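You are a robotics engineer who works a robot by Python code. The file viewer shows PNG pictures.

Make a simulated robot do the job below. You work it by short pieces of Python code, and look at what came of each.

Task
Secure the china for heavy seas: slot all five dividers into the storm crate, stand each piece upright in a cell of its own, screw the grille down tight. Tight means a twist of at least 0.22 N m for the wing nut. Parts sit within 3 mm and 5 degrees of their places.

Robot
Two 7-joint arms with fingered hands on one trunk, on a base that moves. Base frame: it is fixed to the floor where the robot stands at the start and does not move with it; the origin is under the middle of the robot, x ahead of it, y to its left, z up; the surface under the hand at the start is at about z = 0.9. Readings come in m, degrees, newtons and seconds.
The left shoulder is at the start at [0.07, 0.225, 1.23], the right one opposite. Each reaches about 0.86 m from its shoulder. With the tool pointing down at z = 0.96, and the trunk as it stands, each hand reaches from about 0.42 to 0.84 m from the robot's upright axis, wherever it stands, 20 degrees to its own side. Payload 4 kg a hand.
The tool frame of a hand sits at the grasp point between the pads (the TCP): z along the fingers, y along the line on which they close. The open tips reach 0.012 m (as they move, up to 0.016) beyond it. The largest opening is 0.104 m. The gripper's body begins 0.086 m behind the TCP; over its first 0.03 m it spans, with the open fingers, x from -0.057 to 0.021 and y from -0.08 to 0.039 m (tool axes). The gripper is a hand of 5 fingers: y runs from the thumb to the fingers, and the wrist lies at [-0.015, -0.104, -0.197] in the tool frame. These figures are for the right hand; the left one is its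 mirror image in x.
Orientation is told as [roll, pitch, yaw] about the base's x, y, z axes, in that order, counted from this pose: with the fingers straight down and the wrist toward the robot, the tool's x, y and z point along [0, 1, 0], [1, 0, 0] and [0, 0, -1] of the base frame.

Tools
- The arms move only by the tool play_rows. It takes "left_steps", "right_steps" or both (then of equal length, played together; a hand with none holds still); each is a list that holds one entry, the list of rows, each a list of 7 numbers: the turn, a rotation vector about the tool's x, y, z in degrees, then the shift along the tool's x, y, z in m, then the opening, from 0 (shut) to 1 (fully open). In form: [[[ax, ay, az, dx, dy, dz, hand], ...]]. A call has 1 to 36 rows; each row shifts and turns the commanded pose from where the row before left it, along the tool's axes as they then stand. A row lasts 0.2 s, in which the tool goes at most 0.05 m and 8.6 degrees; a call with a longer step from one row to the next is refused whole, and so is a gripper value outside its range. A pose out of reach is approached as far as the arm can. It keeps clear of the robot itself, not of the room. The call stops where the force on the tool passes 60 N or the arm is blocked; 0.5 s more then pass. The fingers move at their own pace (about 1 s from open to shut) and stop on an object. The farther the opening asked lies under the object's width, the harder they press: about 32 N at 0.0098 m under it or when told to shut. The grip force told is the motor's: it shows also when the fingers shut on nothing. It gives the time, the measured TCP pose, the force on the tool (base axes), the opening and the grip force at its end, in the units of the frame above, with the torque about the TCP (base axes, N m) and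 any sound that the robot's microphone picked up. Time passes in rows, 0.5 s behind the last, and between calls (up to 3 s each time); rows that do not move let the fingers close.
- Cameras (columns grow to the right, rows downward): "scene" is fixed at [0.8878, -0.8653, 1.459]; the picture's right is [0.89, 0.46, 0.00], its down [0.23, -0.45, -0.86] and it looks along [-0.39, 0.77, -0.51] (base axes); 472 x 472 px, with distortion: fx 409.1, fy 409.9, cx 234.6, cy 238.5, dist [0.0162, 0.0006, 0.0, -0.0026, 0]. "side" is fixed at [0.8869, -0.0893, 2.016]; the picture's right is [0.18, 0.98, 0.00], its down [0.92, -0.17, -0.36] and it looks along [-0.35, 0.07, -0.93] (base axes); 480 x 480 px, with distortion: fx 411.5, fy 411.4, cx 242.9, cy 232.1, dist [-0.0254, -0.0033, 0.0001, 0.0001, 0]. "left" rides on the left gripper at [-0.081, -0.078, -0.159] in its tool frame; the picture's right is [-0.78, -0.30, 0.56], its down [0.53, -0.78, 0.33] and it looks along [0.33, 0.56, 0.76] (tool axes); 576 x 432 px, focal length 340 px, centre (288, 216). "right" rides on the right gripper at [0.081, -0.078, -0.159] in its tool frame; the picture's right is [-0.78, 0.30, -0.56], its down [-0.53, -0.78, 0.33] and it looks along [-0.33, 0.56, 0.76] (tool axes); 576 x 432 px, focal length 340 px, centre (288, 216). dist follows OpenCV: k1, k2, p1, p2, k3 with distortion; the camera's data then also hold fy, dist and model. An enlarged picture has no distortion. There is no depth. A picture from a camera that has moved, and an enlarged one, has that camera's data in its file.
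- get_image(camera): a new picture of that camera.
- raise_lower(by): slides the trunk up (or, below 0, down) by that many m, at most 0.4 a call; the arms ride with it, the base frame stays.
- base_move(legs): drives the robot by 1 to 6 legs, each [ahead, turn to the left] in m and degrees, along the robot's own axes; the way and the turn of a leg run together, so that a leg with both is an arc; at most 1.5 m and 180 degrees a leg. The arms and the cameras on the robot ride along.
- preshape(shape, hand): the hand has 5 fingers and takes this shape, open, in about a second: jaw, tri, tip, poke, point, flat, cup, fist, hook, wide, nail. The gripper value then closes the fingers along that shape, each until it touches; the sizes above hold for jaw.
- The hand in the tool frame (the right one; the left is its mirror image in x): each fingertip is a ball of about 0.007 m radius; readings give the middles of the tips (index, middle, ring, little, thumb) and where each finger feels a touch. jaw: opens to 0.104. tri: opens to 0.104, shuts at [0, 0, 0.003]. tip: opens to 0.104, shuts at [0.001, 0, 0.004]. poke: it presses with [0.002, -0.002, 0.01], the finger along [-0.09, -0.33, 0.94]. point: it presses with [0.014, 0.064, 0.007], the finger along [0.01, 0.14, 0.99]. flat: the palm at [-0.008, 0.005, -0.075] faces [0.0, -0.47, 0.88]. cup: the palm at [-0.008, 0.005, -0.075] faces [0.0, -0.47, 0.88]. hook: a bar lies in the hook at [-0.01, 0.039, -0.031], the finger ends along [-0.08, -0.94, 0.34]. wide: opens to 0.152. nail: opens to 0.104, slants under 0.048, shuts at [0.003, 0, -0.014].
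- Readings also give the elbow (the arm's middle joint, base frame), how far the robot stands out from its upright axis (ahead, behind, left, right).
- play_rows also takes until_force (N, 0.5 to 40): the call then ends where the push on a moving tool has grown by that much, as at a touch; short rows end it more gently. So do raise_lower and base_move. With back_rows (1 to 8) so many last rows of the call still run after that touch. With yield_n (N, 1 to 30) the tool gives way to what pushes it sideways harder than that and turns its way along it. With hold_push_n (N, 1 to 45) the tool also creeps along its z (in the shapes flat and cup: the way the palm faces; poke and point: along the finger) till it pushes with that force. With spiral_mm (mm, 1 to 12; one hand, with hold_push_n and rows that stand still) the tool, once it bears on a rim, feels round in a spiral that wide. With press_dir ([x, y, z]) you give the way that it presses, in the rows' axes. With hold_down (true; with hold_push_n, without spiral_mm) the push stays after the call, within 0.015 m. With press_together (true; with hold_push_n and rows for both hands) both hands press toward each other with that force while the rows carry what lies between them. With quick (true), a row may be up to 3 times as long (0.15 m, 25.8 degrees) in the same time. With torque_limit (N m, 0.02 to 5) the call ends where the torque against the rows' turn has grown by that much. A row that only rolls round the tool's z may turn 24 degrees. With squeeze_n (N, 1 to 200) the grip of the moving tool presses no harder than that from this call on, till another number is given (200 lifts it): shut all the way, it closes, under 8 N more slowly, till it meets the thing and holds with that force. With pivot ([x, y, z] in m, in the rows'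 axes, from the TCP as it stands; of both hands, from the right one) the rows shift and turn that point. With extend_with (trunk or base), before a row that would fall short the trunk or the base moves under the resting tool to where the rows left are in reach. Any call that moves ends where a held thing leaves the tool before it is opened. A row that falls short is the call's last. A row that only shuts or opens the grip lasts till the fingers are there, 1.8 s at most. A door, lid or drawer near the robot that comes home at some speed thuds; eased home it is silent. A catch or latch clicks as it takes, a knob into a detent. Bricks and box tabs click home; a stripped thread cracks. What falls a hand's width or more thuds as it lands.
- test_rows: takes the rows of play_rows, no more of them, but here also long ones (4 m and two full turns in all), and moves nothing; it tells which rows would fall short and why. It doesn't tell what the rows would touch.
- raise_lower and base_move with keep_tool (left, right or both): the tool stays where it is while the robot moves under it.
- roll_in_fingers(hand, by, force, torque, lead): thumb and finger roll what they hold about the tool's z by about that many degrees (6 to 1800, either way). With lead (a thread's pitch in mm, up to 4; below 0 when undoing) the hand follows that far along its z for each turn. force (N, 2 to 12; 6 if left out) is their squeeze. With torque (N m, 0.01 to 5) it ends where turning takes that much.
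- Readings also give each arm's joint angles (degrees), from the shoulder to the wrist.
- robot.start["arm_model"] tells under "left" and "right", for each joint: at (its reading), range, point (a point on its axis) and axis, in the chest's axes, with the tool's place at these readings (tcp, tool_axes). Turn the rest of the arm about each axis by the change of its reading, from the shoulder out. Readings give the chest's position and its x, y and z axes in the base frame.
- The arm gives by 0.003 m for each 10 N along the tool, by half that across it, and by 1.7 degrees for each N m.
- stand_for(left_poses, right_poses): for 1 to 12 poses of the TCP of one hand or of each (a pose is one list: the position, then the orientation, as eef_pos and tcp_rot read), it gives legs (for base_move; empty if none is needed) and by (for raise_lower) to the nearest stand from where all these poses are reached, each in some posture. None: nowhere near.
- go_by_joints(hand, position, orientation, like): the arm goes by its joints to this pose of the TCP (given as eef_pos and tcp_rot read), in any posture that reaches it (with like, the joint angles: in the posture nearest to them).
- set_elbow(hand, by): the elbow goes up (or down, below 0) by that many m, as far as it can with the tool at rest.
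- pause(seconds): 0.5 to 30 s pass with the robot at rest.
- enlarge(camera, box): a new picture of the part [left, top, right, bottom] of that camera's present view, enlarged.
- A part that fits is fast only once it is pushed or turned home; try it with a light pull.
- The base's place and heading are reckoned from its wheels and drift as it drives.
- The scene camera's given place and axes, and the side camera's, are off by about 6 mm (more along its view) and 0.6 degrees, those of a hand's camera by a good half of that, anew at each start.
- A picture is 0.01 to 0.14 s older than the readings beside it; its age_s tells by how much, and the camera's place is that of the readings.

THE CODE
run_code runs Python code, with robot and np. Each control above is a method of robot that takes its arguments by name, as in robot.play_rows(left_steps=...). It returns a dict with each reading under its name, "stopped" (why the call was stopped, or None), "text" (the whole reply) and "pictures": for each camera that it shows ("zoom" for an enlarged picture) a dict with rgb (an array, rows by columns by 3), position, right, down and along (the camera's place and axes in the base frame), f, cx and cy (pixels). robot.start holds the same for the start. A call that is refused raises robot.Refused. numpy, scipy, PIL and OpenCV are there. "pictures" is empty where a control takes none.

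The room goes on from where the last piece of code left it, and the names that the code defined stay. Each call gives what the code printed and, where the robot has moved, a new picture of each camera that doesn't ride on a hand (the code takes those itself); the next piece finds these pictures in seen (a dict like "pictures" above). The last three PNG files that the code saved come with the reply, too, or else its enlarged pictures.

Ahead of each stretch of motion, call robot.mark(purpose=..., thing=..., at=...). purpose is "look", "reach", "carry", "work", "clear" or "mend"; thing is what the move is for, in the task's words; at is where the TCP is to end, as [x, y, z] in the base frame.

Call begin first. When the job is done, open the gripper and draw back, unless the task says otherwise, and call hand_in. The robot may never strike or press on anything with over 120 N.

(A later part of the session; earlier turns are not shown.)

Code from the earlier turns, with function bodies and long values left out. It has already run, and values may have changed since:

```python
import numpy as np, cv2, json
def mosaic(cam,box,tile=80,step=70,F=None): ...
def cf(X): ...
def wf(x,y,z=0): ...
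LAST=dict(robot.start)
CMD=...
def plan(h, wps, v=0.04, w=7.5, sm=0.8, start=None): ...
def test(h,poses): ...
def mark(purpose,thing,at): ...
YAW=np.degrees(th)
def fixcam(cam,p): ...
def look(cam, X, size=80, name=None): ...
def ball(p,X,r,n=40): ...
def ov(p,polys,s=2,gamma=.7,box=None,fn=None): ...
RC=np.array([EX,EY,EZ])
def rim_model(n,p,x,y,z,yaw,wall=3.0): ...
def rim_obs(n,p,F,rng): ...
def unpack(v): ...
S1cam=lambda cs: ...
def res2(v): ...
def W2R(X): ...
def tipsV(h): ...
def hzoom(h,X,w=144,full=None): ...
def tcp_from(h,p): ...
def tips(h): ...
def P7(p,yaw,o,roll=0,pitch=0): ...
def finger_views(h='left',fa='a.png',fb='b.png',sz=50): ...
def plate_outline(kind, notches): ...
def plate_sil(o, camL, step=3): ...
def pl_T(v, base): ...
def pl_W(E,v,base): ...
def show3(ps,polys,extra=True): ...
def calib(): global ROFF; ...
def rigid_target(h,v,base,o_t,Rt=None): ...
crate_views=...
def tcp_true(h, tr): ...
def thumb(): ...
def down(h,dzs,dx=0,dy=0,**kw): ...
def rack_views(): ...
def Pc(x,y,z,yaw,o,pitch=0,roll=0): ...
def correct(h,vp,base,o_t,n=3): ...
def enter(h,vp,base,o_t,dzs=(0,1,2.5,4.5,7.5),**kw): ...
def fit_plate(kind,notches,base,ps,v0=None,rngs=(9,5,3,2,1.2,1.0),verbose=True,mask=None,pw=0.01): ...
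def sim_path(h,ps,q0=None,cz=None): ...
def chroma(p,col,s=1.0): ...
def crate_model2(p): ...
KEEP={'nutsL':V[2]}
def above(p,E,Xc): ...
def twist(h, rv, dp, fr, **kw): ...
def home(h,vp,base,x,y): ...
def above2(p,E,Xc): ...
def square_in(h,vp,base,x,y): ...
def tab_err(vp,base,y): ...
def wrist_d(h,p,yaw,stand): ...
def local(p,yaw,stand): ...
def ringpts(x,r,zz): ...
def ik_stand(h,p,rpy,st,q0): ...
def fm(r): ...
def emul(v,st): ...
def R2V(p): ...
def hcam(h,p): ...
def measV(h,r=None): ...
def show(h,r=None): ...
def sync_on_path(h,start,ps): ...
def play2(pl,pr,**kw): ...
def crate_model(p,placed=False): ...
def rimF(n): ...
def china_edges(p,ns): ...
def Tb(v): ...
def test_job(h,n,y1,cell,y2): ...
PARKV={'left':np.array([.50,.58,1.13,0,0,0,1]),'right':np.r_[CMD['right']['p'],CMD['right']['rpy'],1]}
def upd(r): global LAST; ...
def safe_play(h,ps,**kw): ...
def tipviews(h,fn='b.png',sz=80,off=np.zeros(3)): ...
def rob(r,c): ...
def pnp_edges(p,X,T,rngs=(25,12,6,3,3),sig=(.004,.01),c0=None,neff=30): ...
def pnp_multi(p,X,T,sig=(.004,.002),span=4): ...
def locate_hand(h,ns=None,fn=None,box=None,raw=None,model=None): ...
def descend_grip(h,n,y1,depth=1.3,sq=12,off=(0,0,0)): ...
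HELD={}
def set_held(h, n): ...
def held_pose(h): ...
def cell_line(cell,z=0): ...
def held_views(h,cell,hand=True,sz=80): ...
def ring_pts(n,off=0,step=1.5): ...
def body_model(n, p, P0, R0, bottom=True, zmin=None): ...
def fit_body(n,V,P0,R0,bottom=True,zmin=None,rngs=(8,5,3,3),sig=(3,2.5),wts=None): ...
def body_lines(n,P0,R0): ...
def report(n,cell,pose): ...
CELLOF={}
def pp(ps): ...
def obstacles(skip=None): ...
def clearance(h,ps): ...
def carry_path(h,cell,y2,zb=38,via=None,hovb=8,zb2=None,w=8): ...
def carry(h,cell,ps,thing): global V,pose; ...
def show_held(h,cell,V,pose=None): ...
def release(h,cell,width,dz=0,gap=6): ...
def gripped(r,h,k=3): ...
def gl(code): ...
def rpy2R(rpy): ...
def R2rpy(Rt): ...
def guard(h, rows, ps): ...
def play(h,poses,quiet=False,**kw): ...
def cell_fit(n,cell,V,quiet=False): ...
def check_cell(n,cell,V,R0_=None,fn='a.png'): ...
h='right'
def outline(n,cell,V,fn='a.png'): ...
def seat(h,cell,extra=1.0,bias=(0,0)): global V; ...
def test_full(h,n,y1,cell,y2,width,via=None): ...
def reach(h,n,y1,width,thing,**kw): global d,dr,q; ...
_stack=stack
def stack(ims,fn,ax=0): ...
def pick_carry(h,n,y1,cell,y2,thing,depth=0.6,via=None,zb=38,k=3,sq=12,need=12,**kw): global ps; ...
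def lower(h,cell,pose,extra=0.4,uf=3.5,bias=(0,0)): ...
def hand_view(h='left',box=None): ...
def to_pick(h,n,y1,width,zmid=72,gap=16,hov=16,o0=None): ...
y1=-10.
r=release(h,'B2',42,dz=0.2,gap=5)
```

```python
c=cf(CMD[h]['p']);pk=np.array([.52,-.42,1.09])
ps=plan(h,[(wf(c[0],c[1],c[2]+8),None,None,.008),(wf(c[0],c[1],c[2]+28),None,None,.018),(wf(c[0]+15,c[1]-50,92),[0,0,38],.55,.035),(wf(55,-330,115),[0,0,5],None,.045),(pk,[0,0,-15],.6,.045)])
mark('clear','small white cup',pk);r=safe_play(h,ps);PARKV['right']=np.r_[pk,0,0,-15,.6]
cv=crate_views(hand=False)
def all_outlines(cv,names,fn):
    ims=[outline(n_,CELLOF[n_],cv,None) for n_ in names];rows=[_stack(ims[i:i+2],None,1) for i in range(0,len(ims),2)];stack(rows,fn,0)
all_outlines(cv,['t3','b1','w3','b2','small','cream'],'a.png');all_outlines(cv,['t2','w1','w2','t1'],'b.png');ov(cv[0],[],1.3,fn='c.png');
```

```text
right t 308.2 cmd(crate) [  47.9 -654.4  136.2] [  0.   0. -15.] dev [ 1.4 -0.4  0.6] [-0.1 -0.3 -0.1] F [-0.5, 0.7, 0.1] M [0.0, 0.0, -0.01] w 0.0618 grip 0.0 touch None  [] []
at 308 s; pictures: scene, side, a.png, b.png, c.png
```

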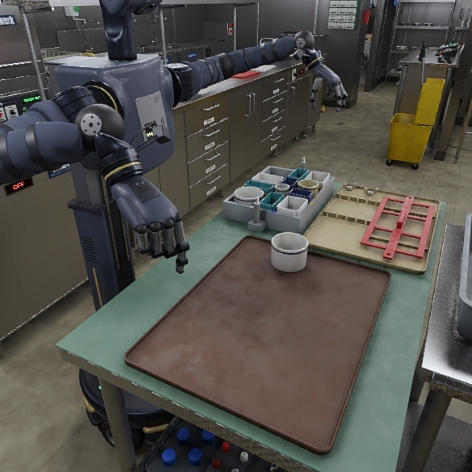

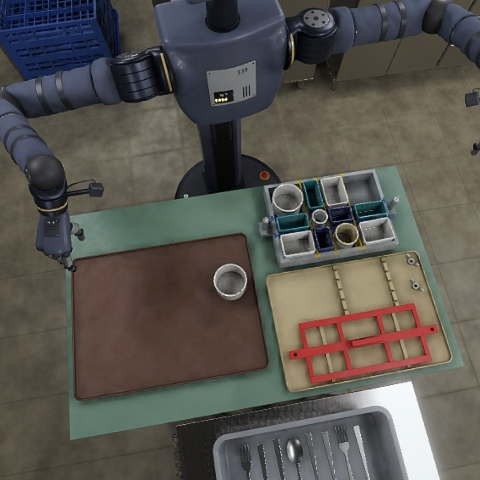

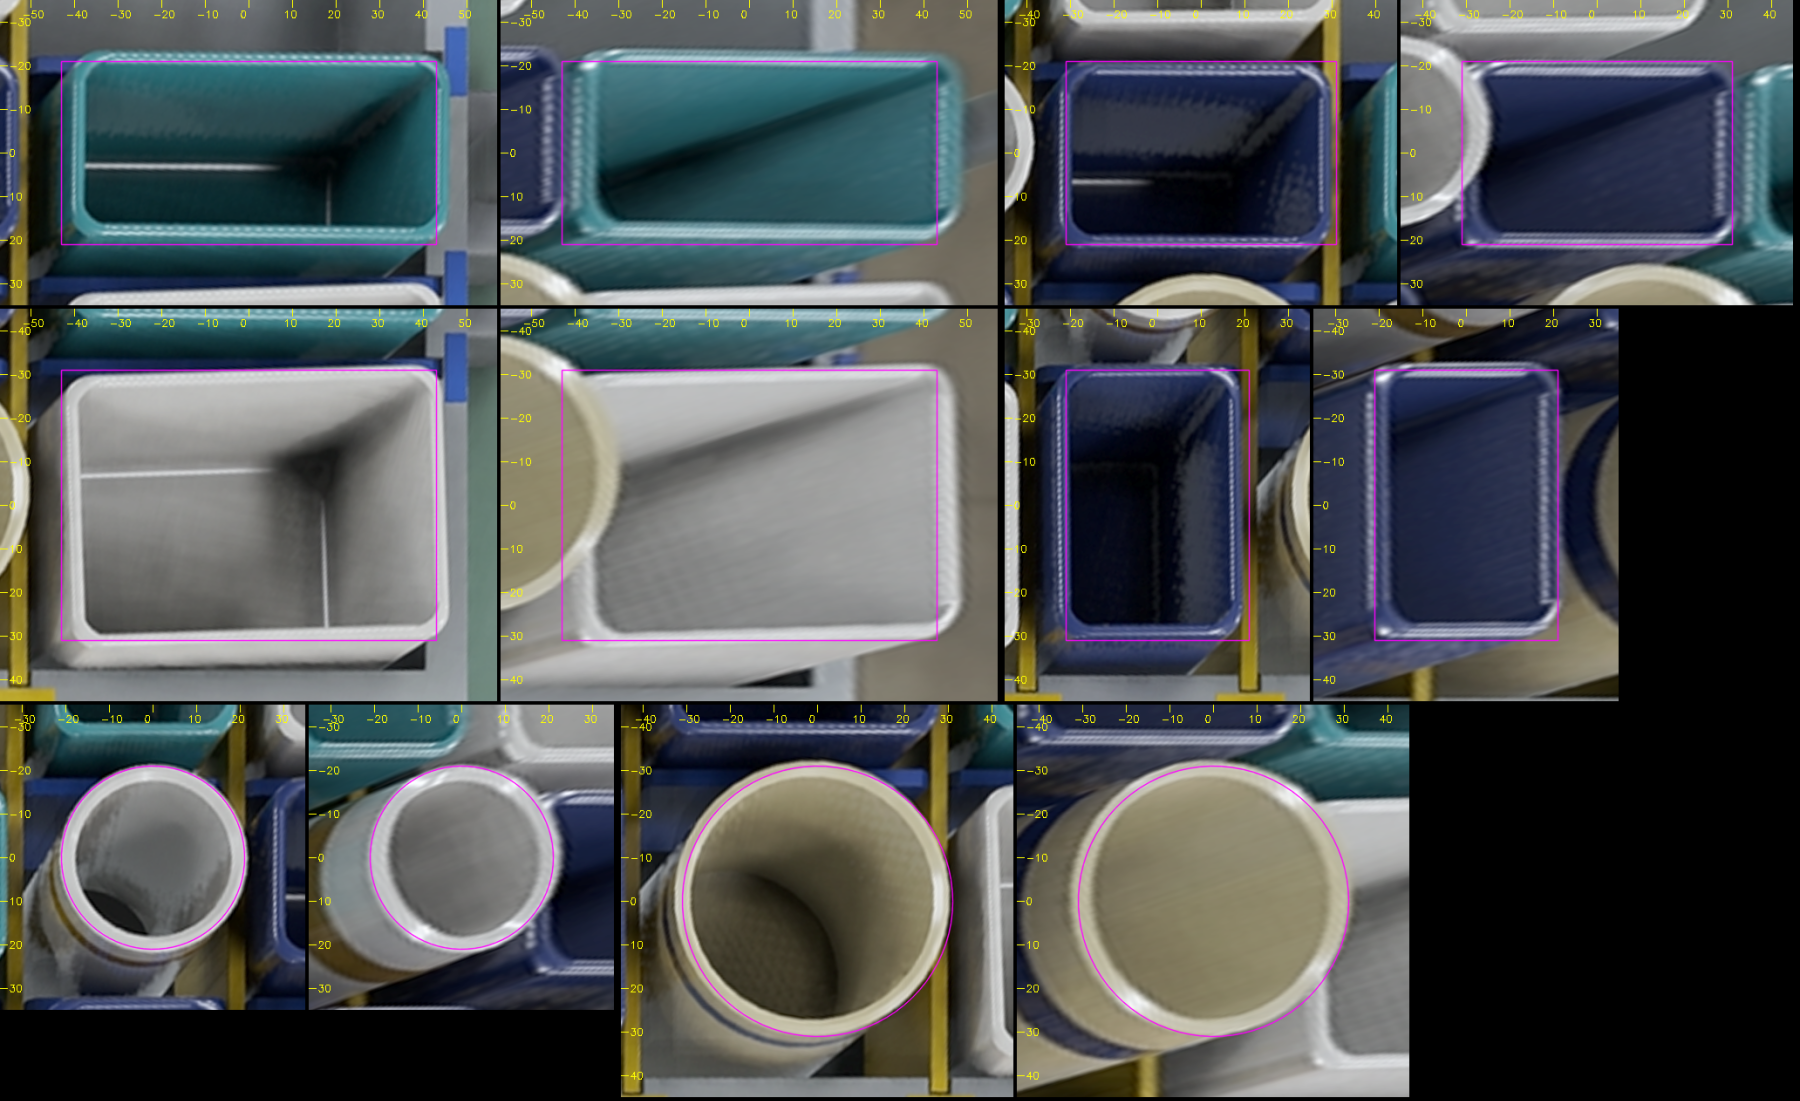

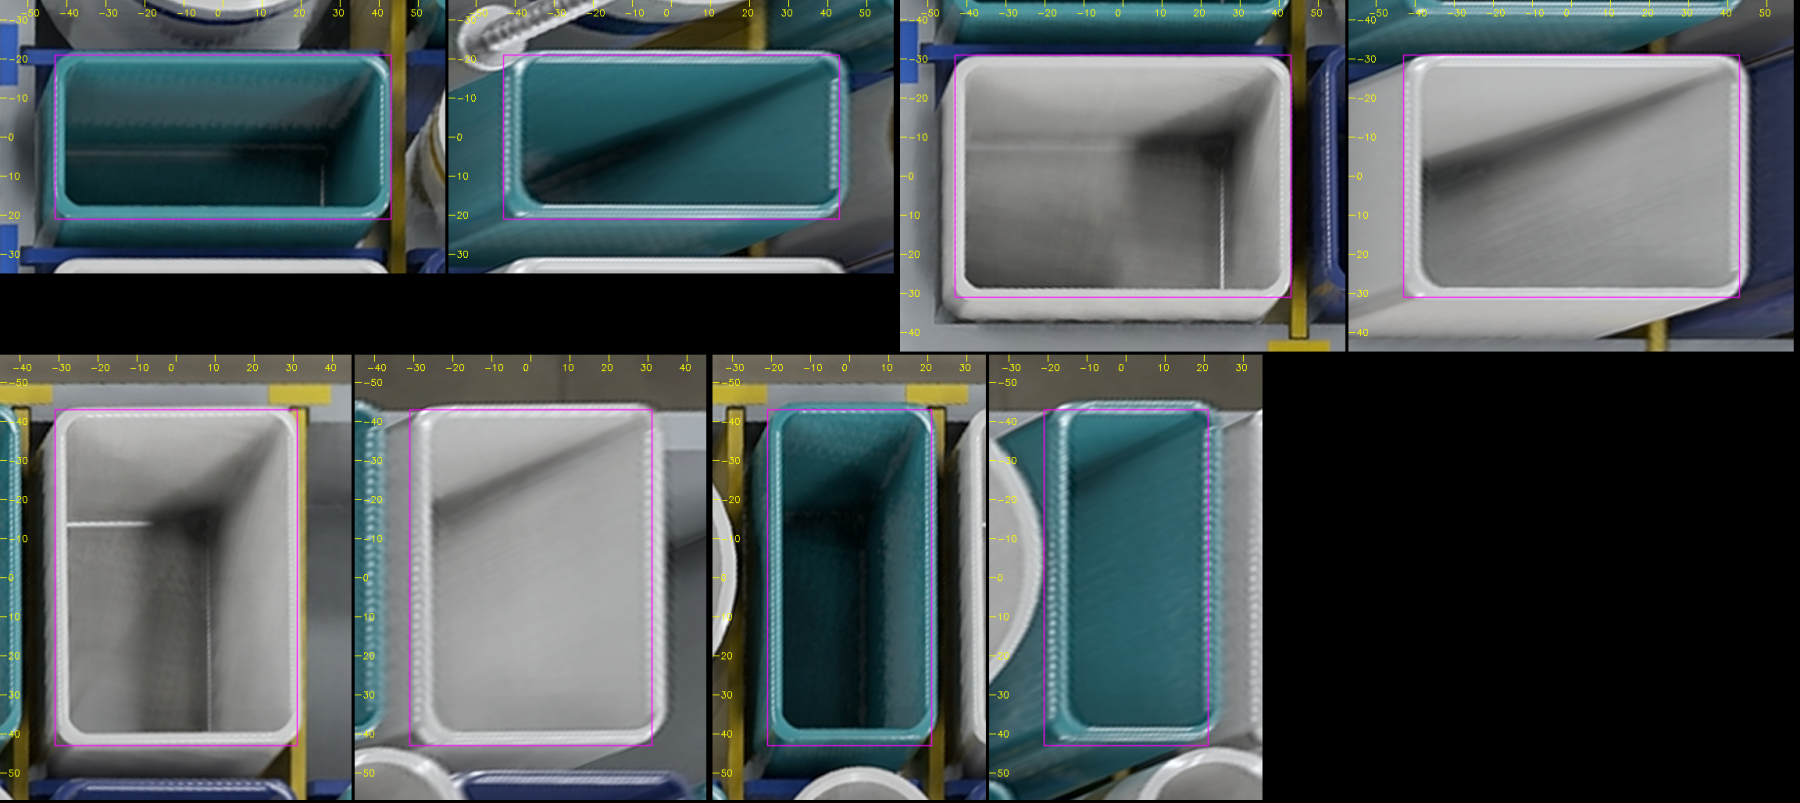

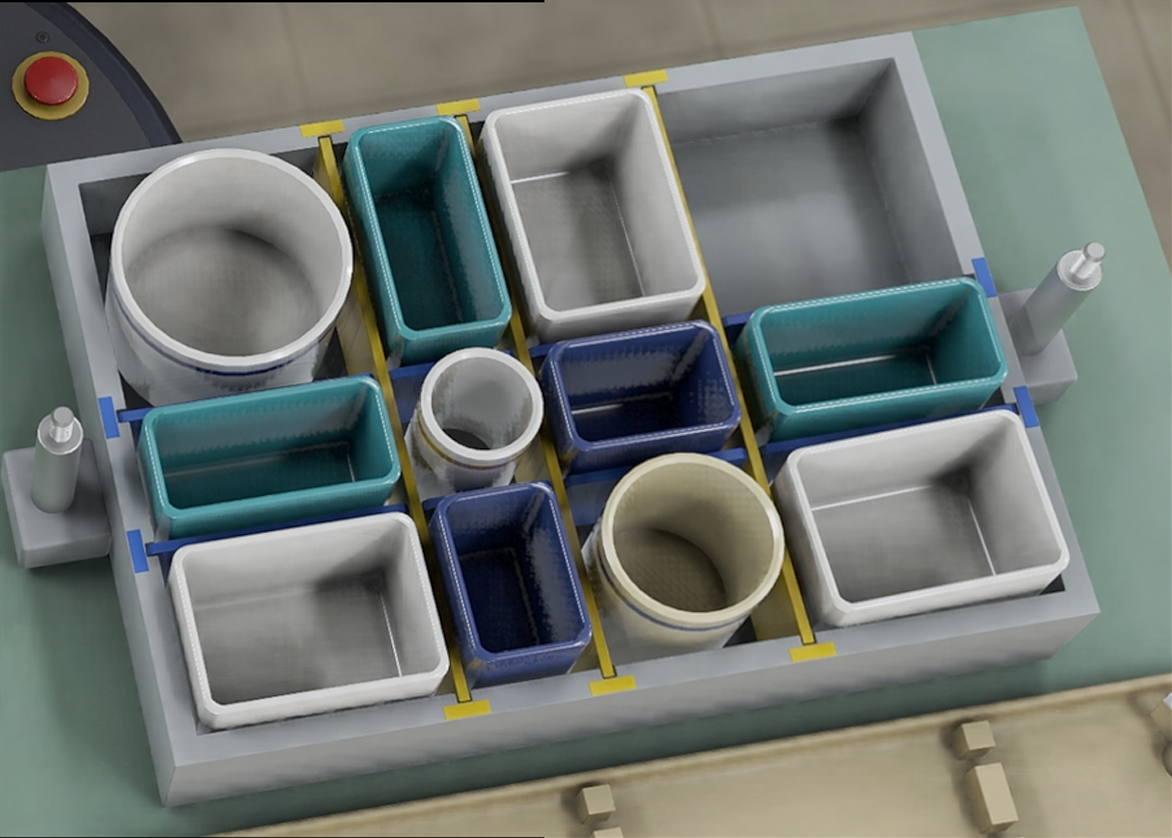

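```python
h='left';tx=12-1.6-21+1.5+0.7
ps=plan(h,[(wf(tx,150,92),[0,0,YAW],22/104,.04),(wf(tx,112,55),None,None,.028),(wf(tx,109,30),None,None,.014)]);pp(ps)
mark('mend','teal dish pushed off centre in its cell',wf(tx,109,13));r=safe_play(h,ps);print(r['left_fingertips'])
hv=hand_view('left');pa,Ra=tcp_true('left',hv);d=(pa-CMD[h]['p'])*1000;print(d.round(1),R2rpy(Ra).round(2))
T_=pa+np.array(LAST['left_fingertips'])[[0,1,4]]@Ra.T;print([cf(t).round(1) for t in T_])
stack([ov(hv,[ball(hv,t,.007) for t in T_],.55)]+[ov(p_,[ball(p_,t,.007) for t in T_],1.4,gamma=.6) for p_ in(look('scene',pa,60),look('side',pa,60))],'a.png',1);
```

```text
[[ 12.67 338.55 173.34   0.     0.    -0.03   0.71]
 [ 10.29 317.25 164.15   0.     0.    -0.12   0.66]
 [  6.64 284.58 150.06   0.     0.    -0.26   0.57]
 [  2.75 249.76 135.04   0.     0.    -0.41   0.48]
 [ -1.14 214.95 120.02   0.     0.    -0.55   0.38]
 [ -4.87 180.79 104.85   0.     0.    -0.7    0.3 ]
 [ -7.46 151.21  88.63   0.     0.    -0.79   0.23]
 [ -8.34 129.32  71.06   0.     0.    -0.83   0.21]
 [ -8.4  115.89  54.32   0.     0.    -0.83   0.21]
 [ -8.4  110.53  40.7    0.     0.    -0.83   0.21]
 [ -8.4  109.3   32.52   0.     0.    -0.83   0.21]
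 [ -8.4  109.    30.     0.     0.    -0.83   0.21]]
left t 310.9 cmd(crate) [ -8.4 109.   30. ] [ 0.    0.   -0.83] dev [-0.7  2.3  0.1] [ 0.3 -0.1 -0.2] F [-0.9, -0.3, -0.1] M [-0.01, 0.02, 0.02] w 0.0222 grip 0.0 touch None  [] []
[[-0.0079, 0.018, 0.0037], [0.009, 0.0168, 0.004], [0.025, -0.0068, -0.0555], [0.0357, -0.0079, -0.0619], [-0.0005, -0.0179, 0.0028]]
hand cam corr [-1.1  0.3  1.4] [ 0.   -0.    0.03] (318, 0.75)
[-2.3  4.4  1.5] [ 0.3  -0.13 -0.96]
[array([  7.2, 105.4,  27.8]), array([  6.1, 122.3,  27.6]), array([-28.7, 112.9,  28.7])]
at 311 s; pictures: scene, side, a.png
```

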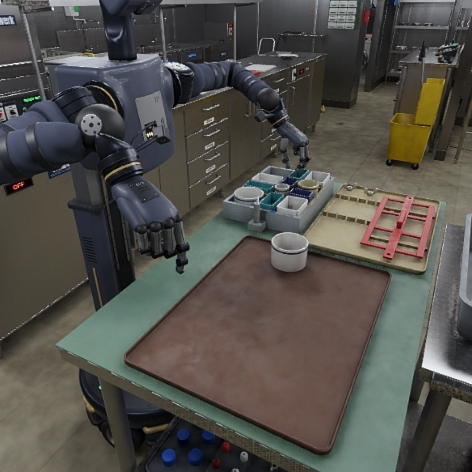

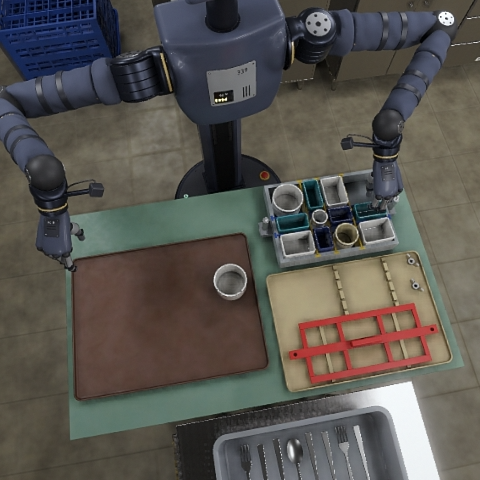

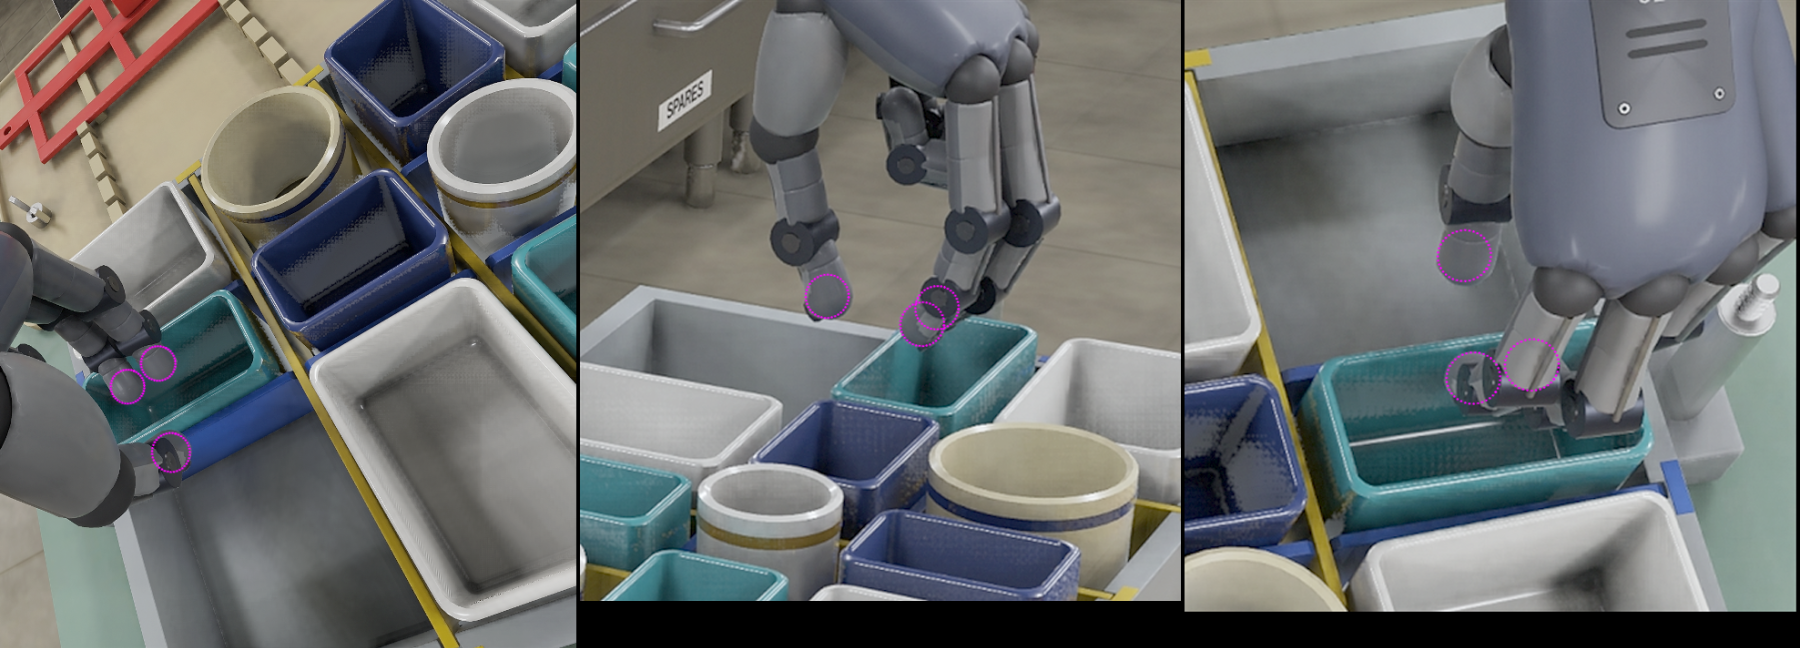

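```python
CMD[h]['p']+=d/1000
ps=np.array([Pc(-10.3,112,28,YAW,14/104),Pc(-9.5,111,23,YAW,14/104),Pc(-9.5,111,18,YAW,14/104),Pc(-9.5,111,14.5,YAW,14/104),Pc(-9.5,111,13.5,YAW,14/104)])
r=play(h,ps,until_force=3)
if not r['stopped'] and not r.get('left_touch'):
    g=ps[-1].copy();g[6]=0;r=play(h,[g],squeeze_n=9);print(r['left_fingertips'])
    if gripped(r,h,3):
        r=play(h,[Pc(-8.8,110,13.7,YAW,0),Pc(-7.8,108.5,13.7,YAW,0),Pc(-7.2,107.5,13.5,YAW,0)],until_force=5)
outline('t3','B4',[look('side',wf(12,110,0),60),look('scene',wf(12,110,0),60),hand_view('left')]);
```

```text
left t 312.4 cmd(crate) [ -9.5 111.   13.5] [ 0.    0.   -0.83] dev [ 0.7 -2.1 -1.2] [ 0.3 -0.1 -0.1] F [0.0, 0.0, 0.1] M [0.0, 0.03, -0.02] w 0.0129 grip 0.0 touch None  [] []
left t 313.7 cmd(crate) [ -9.5 111.   13.5] [ 0.    0.   -0.83] dev [ 0.7 -1.7 -1.4] [ 0.3 -0.1 -0.1] F [-0.9, 0.5, 0.2] M [0.04, 0.02, 0.01] w 0.0 grip 9.4 touch [[-0.0096, 0.0011, 0.0035], [0.0081, 0.0012, 0.0035], None, None, [-0.0011, -0.0019, 0.0027]]  [('left_mean force', [0.2, 0.04, 0.2])] []
[[-0.01, 0.0059, 0.0038], [0.0079, 0.0064, 0.0027], [0.0253, -0.0074, -0.0597], [0.036, -0.0087, -0.0658], [0.0001, -0.0074, 0.0028]]
left t 314.6 cmd(crate) [ -7.2 107.5  13.5] [ 0.    0.   -0.83] dev [-0.1 -0.7 -1.3] [ 0.3 -0.1 -0.1] F [-0.5, -0.3, 0.4] M [0.02, 0.02, 0.01] w 0.0 grip 8.7 touch [[-0.0089, 0.0005, 0.0039], [0.0084, 0.0012, 0.0037], None, None, [-0.0002, -0.0014, 0.0027]]  [] []
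hand cam corr [-4.1  0.6  1.3] [0.   0.01 0.01] (287, 0.76)
at 315 s; pictures: scene, side, a.png
```

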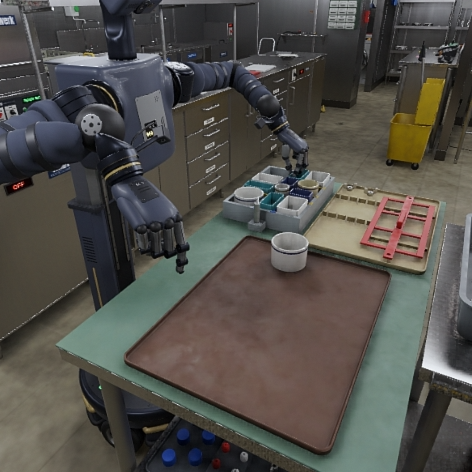

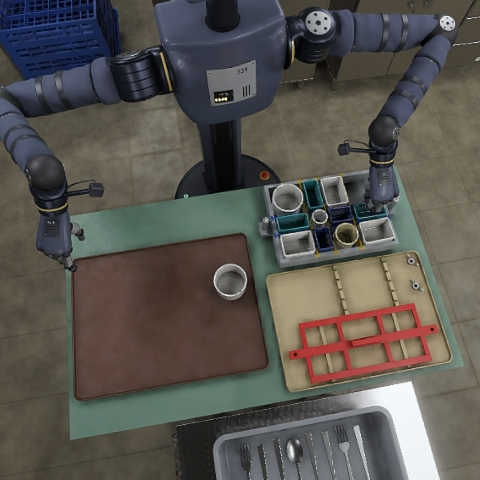

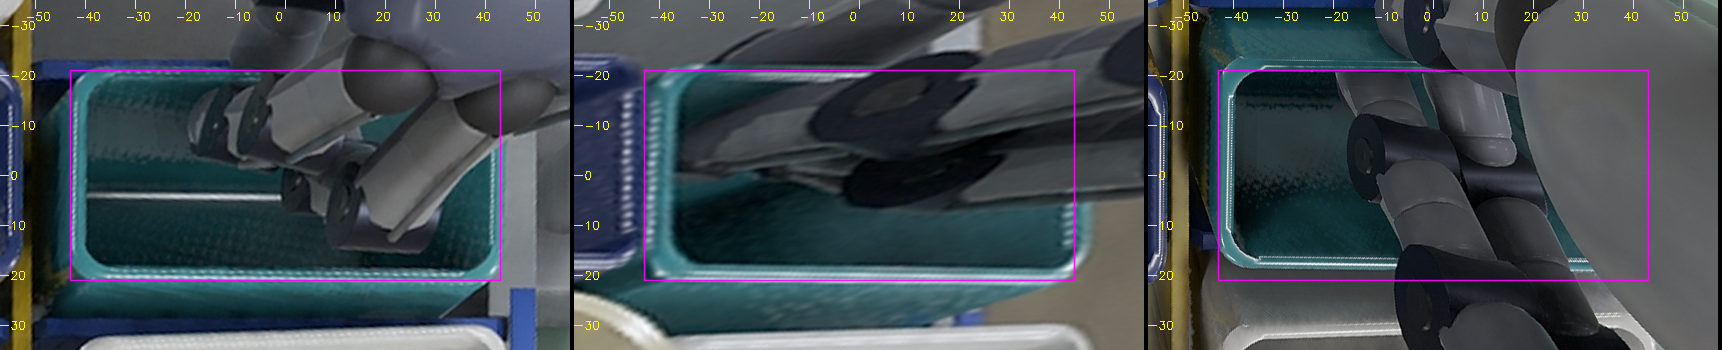

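```python
g=np.r_[CMD[h]['p'],CMD[h]['rpy'],11/104];r=play(h,[g])
for ya,yb in((-45,-45.83),(-20,-45.83),(-60,-140),(-30,-140),(20,49)): print(ya,yb,test_full(h,'big2',ya,'A4',yb,86,via=(95,-150))[:190])
```

```text
left t 316.1 cmd(crate) [ -7.2 107.5  13.5] [ 0.    0.   -0.83] dev [-0.1 -0.7 -1. ] [ 0.3 -0.1 -0.1] F [0.7, -0.7, 0.5] M [0.01, 0.02, 0.01] w 0.0107 grip 0.2 touch None  [('left_mean force', [0.16, 0.21, -0.2])] []
-45 -45.83 every row is in reach
-20 -45.83 every row is in reach
-60 -140 every row is in reach
-30 -140 every row is in reach
20 49 every row is in reach
at 316 s; pictures: scene, side
```

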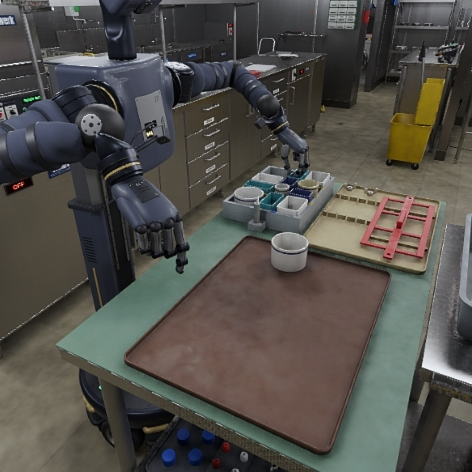

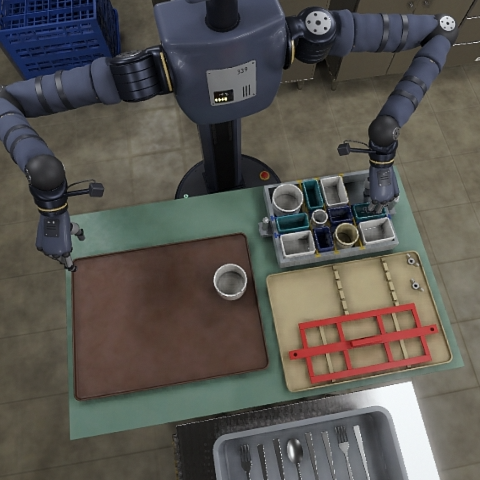

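```python
y1=20.;reach(h,'big2',y1,86,'big white bowl',zmid=76,gap=14)
outline('t3','B4',[look('side',wf(12,110,0),60),look('scene',wf(12,110,0),60)],'b.png');
```

```text
left t 319.8 cmd(crate) [ 143.3 -306.8   27.5] [ 0.  0. 20.] dev [ 2.4 -1.3 -0. ] [ 0.  -0.1 -0.3] F [0.1, -0.2, -0.2] M [0.03, 0.02, 0.0] w 0.0955 grip 0.0 touch None  [] []
locate (109, 0.55) cam corr [-0.1  2.8  0.8] [0.03 0.02 0.  ] true-cmd [ 0.8  0.2 -0.4] [ 0.02  0.01 -0.39]
at 320 s; pictures: scene, side, a.png, b.png
```

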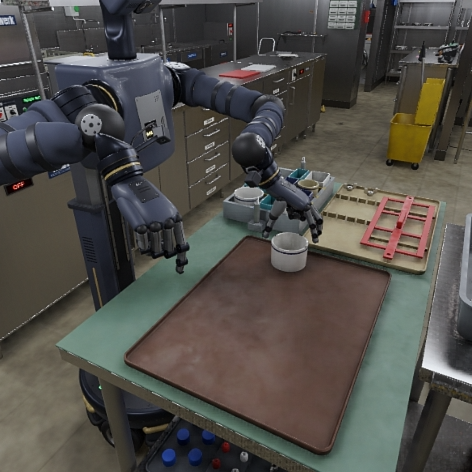

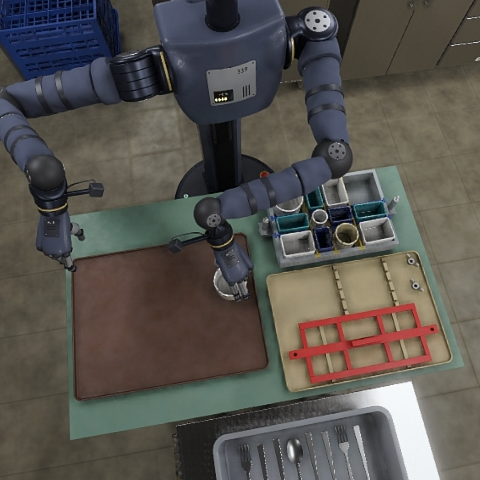

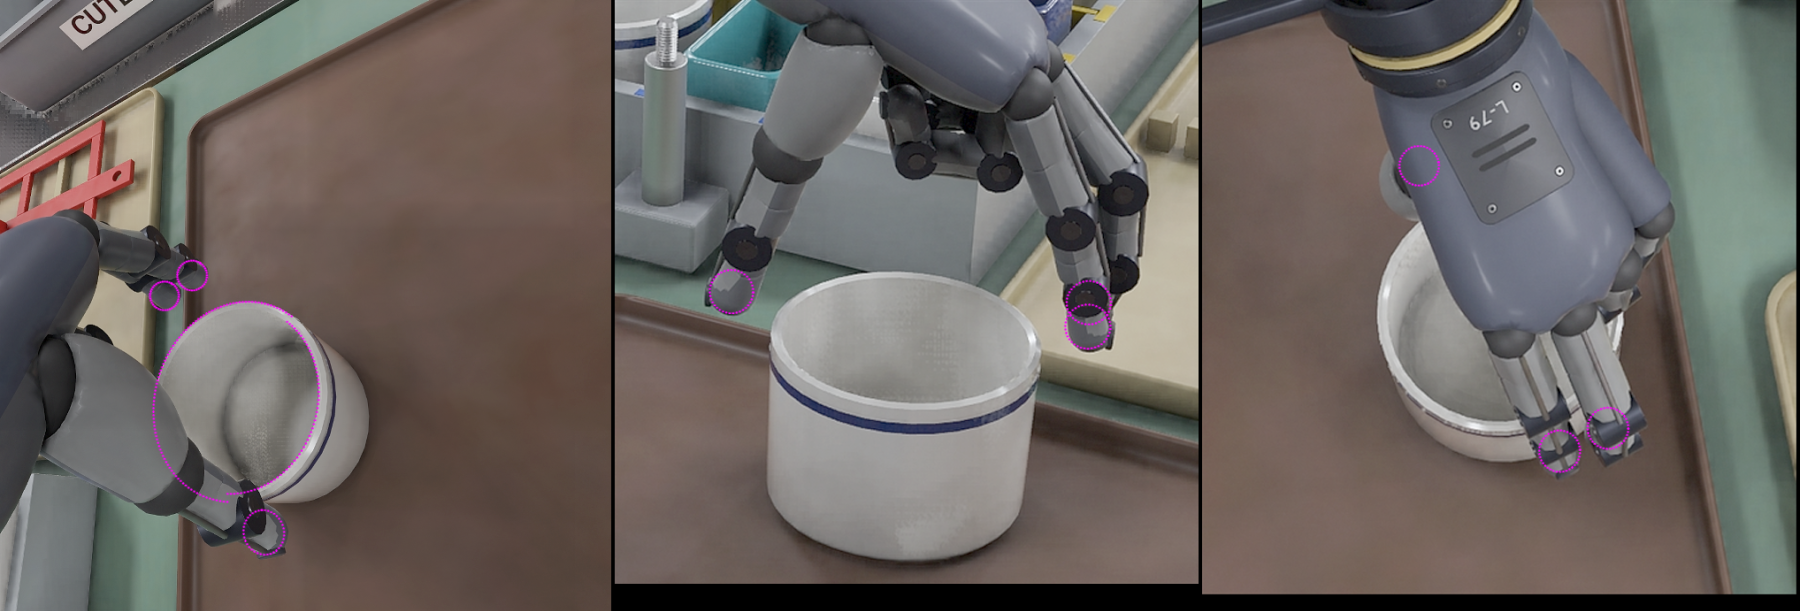

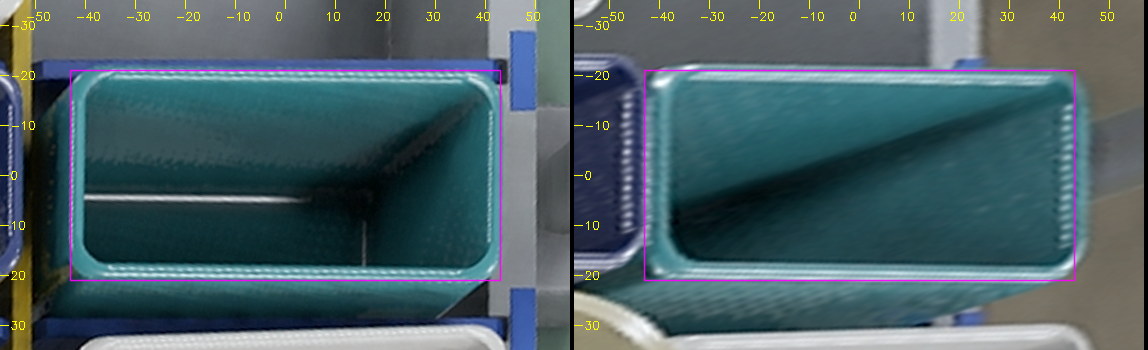

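```python
CMD[h]['p']+=d/1000
pick_carry(h,'big2',y1,'A4',49,'big white bowl into its crate cell',depth=0.8,zb=44,via=(75,-140),sq=14)
```

```text
left t 322.2 cmd(crate) [ 143.3 -306.8   10.7] [ 0.  0. 20.] dev [ 0.  -0.7 -0.5] [0.1 0.  0.1] F [-0.4, 0.3, 0.5] M [-0.01, -0.01, 0.01] w 0.0829 grip 10.1 touch [None, [0.0064, 0.0401, 0.0034], None, None, [-0.0008, -0.0452, -0.0001]]  [('left_mean force', [-0.02, -0.15, 0.11])] []
[[-0.0086, 0.0461, 0.0039], [0.0087, 0.0455, 0.0042], [0.0257, -0.0068, -0.0557], [0.0361, -0.0084, -0.0619], [-0.0001, -0.0518, 0.0032]]
left t 323.1 cmd(crate) [ 143.3 -306.8   10.7] [ 0.  0. 20.] dev [-0.2 -0.8 -0.5] [0.1 0.  0.1] F [-0.3, 1.1, 1.0] M [0.02, 0.05, 0.01] w 0.0809 grip 13.7 touch [[-0.0079, 0.0405, 0.0034], [0.0075, 0.0405, 0.0045], None, None, [-0.001, -0.0451, 0.0003]]  [('left_mean force', [-0.15, 0.24, 0.4])] []
[[-0.0094, 0.044, 0.0042], [0.0093, 0.0447, 0.0046], [0.0244, -0.0073, -0.0628], [0.0355, -0.0074, -0.0682], [-0.0007, -0.0487, 0.0027]]
{'crate': 8.7, 'w2': 10.0, 't3': 10.0, 'small': 20.5, 'cream': 22.2}
NOT MOVED: left hand would fall short: row 20 (row 20: joint 4 at its end (1 is at the shoulder); short by 0.009 m and 0.0 degrees; the last pose is in reach with the trunk moved by -0.05 m; with extend_with the robot looks for a place from which the rows are in reach)
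left fingertips at the last pose, as now bent (base frame): [[0.452, 0.373, 1.018], [0.439, 0.385, 1.018], [0.393, 0.356, 1.085], [0.384, 0.3
at 323 s; pictures: scene, side
```

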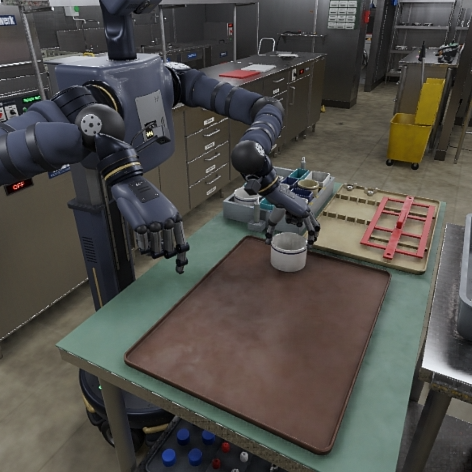

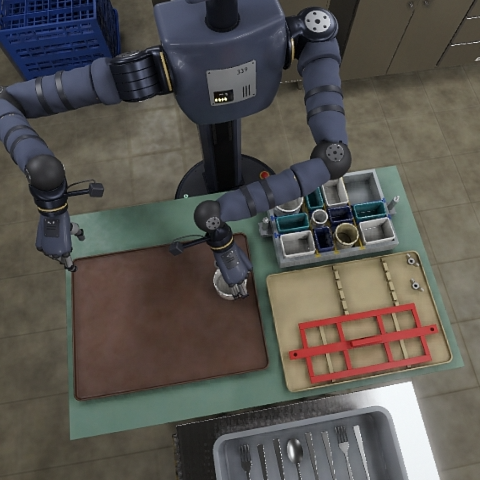

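```python
for yb,via,zb2 in((49,(75,-140),44),(49,(100,-60),38),(46,(100,-60),38),(-45.83,(75,-140),44),(-140,(75,-140),44)):
    ps=carry_path(h,'A4',yb,zb=44,via=via,zb2=zb2);e=ps[-1].copy();ex=[e+np.r_[np.array(x)@RC/1000,0,0,0,0] for x in((-5,-3,0),(-5,-3,-28),(-3,-3,-55))]
    print(yb,len(ps),clearance(h,ps),test(h,np.vstack([ps,ex]))[:130].split('\n')[0])
```

```text
49 21 {'crate': 8.7, 'w2': 10.0, 't3': 10.0, 'small': 20.5, 'cream': 22.2} left hand would fall short: row 20, 22 (row 20: joint 4 at its end (1 is at the shoulder); short by 0.009 m and 0.0 degrees; anoth
49 21 {'crate': 8.7, 'w2': 9.9, 't3': 9.9, 'small': 17.0, 'cream': 17.5} left hand would fall short: row 20, 22 (row 20: joint 4 at its end (1 is at the shoulder); short by 0.009 m and 0.0 degrees; anoth
46 21 {'crate': 8.7, 't3': 9.9, 'w2': 9.9, 'small': 17.0, 'cream': 17.5} left hand would fall short: row 19, 22 (row 19: joint 4 at its end (1 is at the shoulder); short by 0.013 m and 0.0 degrees; anoth
-45.83 21 {'crate': 8.7, 't3': 10.0, 'w2': 10.0, 'small': 20.5, 'cream': 22.2} every row is in reach
-140 29 {'crate': 8.7, 'w2': 10.0, 't3': 10.0, 'small': 20.5, 'cream': 22.2} every row is in reach
at 323 s; pictures: scene, side
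```

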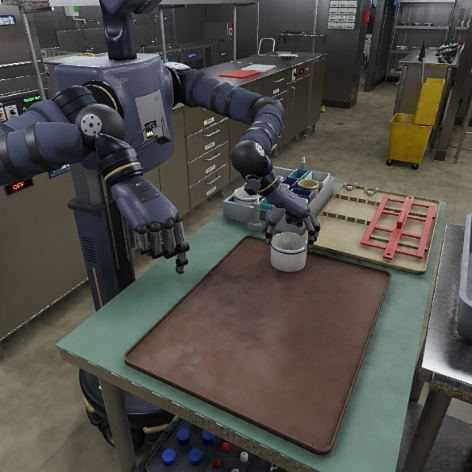

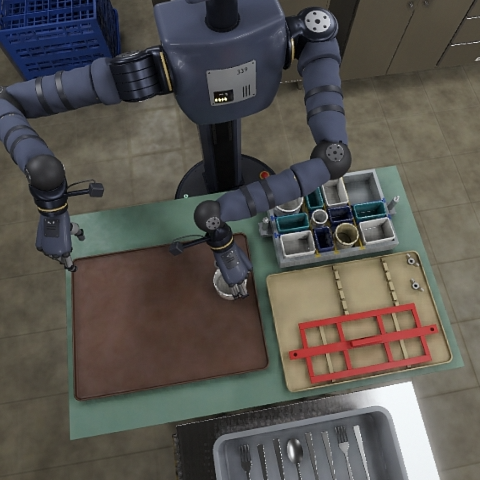

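```python
HELD[h]['p']=HELD[h]['p']+np.array([0,-.0022,0])
ps=carry_path(h,'A4',-45+YAW,zb=44,via=(75,-140));carry(h,'A4',ps,'big white bowl into its crate cell')
```

```text
{'crate': 8.7, 't3': 10.0, 'w2': 10.0, 'small': 20.5, 'cream': 22.4}
left t 327.7 cmd(crate) [-60.4 108.4  68.2] [  0.     0.   -45.83] dev [ 1.3 -1.6 -1.6] [-0.  -0.1  0.1] F [-1.0, -0.1, -1.7] M [0.04, -0.05, 0.02] w 0.0808 grip 13.8 touch [[-0.0081, 0.0401, 0.0035], [0.0082, 0.0403, 0.0042], None, None, [-0.0007, -0.0447, 0.0012]]  [] []
hand cam corr [-0.7  0.6  2. ] [-0.01  0.    0.05] (470, 0.71)
[ 1.1  -0.52 -0.06  0.01  0.24 -1.03] [(154, 224), (202, 287), (127, 164)]
big2 A4 top off [ 1.1 -0.5] z 68.9 bottom off [ 0.9 -0.5] z 7.9 yaw off 0
big2 A4 top off [ 0.9 -0.2] z 69.2 bottom off [-0.6  0.9] z 8.3 yaw off 0
big2 A4 top off [ 2.3 -0.7] z 67.2 bottom off [ 3.3 -0.8] z 6.2 yaw off 0
at 328 s; pictures: scene, side, a.png
```

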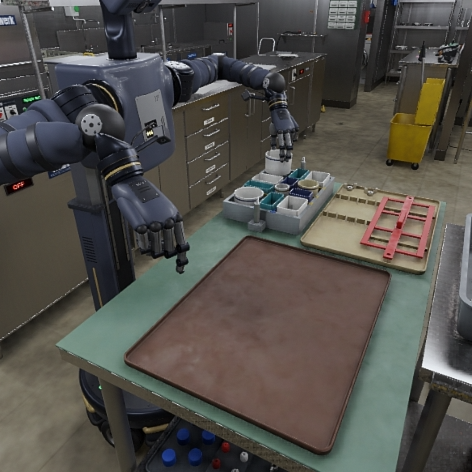

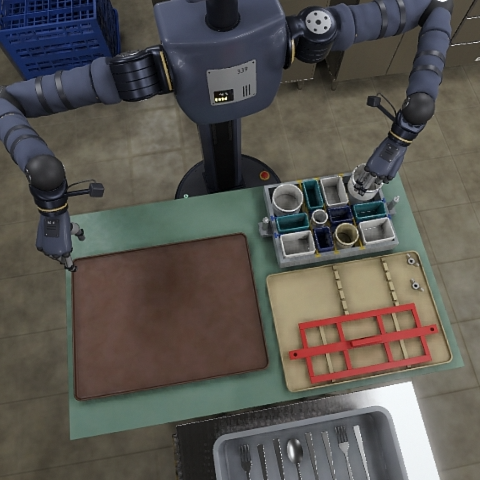

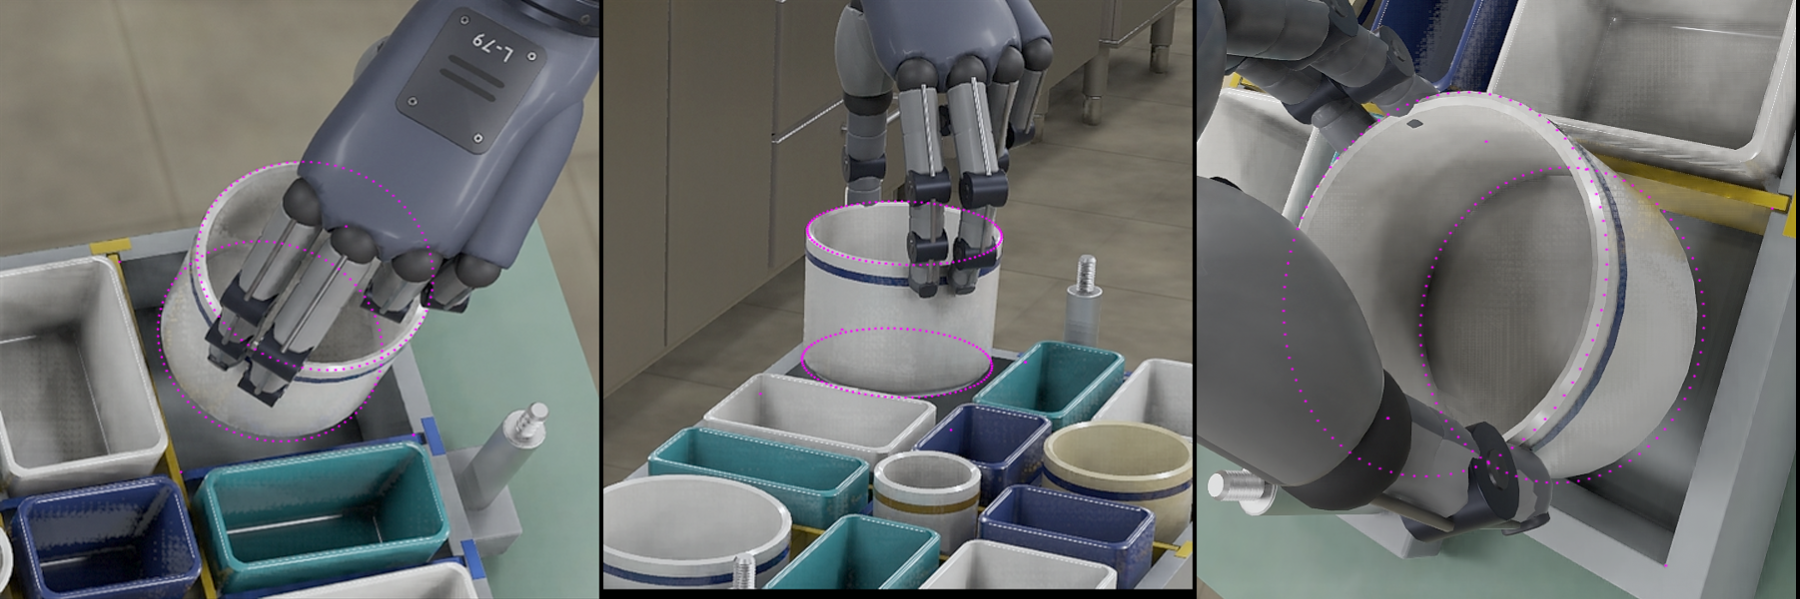

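```python
r=seat(h,'A4',extra=0.5,bias=(0,0.1))
```

```text
big2 A4 top off [ 1.1 -0.5] z 68.9 bottom off [ 0.9 -0.5] z 7.9 yaw off 0
left t 330.7 cmd(crate) [-61.4 109.   14.8] [  0.     0.   -45.83] dev [ 1.3 -1.7  0.9] [-0.  -0.1  0.1] F [0.5, -0.8, -0.5] M [-0.02, -0.02, -0.03] w 0.0808 grip 14.1 touch [[-0.0084, 0.0404, 0.0038], [0.0075, 0.0401, 0.0044], None, None, [-0.0004, -0.0449, 0.0011]]  [] []
went down 53.4 of 53.4
hand cam corr [-0.7  1.8  1.2] [-0.    0.01  0.05] (330, 0.74)
at 331 s; pictures: scene, side, a.png
```

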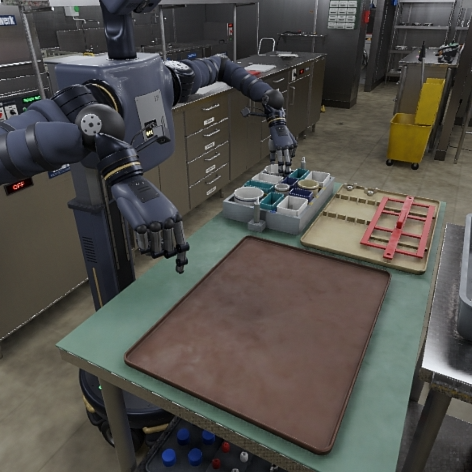

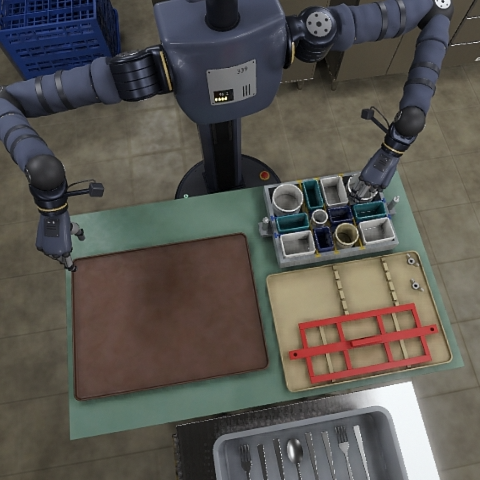

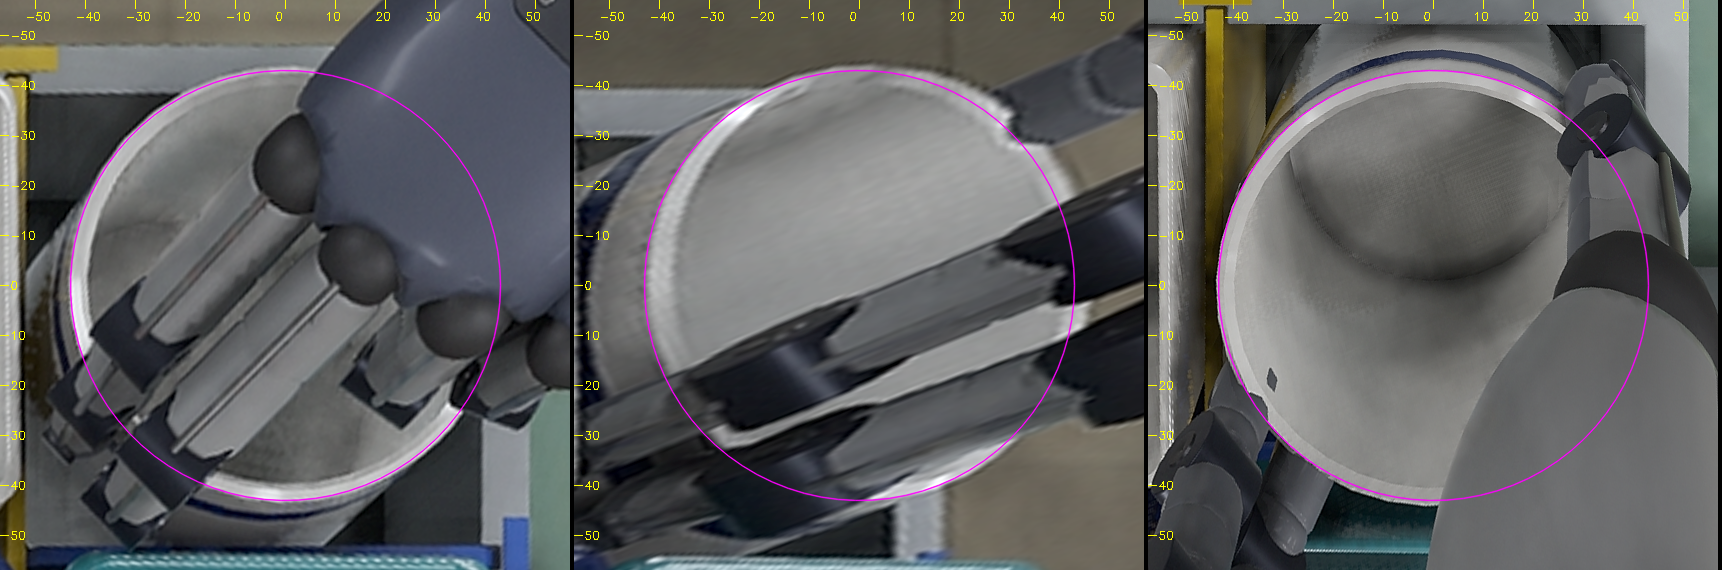

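```python
r=release(h,'A4',86,dz=0.5,gap=3.5)
gS=fixcam('side',mosaic('side',[280,285,450,395]));gC=fixcam('scene',mosaic('scene',[345,180,450,280],tile=60,step=50))
ov(gS,[],1.4,fn='a.png');ov(gC,[],1.3,fn='b.png');print(gS['rgb'].shape,gC['rgb'].shape,KEEP.keys())
```

```text
released big2 0.0887 [None, [0.0129, 0.0596, -0.0007], None, None, None] [-0.3, 1.0, -0.9]
(667, 1026, 3) (786, 825, 3) dict_keys(['nutsL', 'L_r'])
at 332 s; pictures: scene, side, a.png, b.png
```

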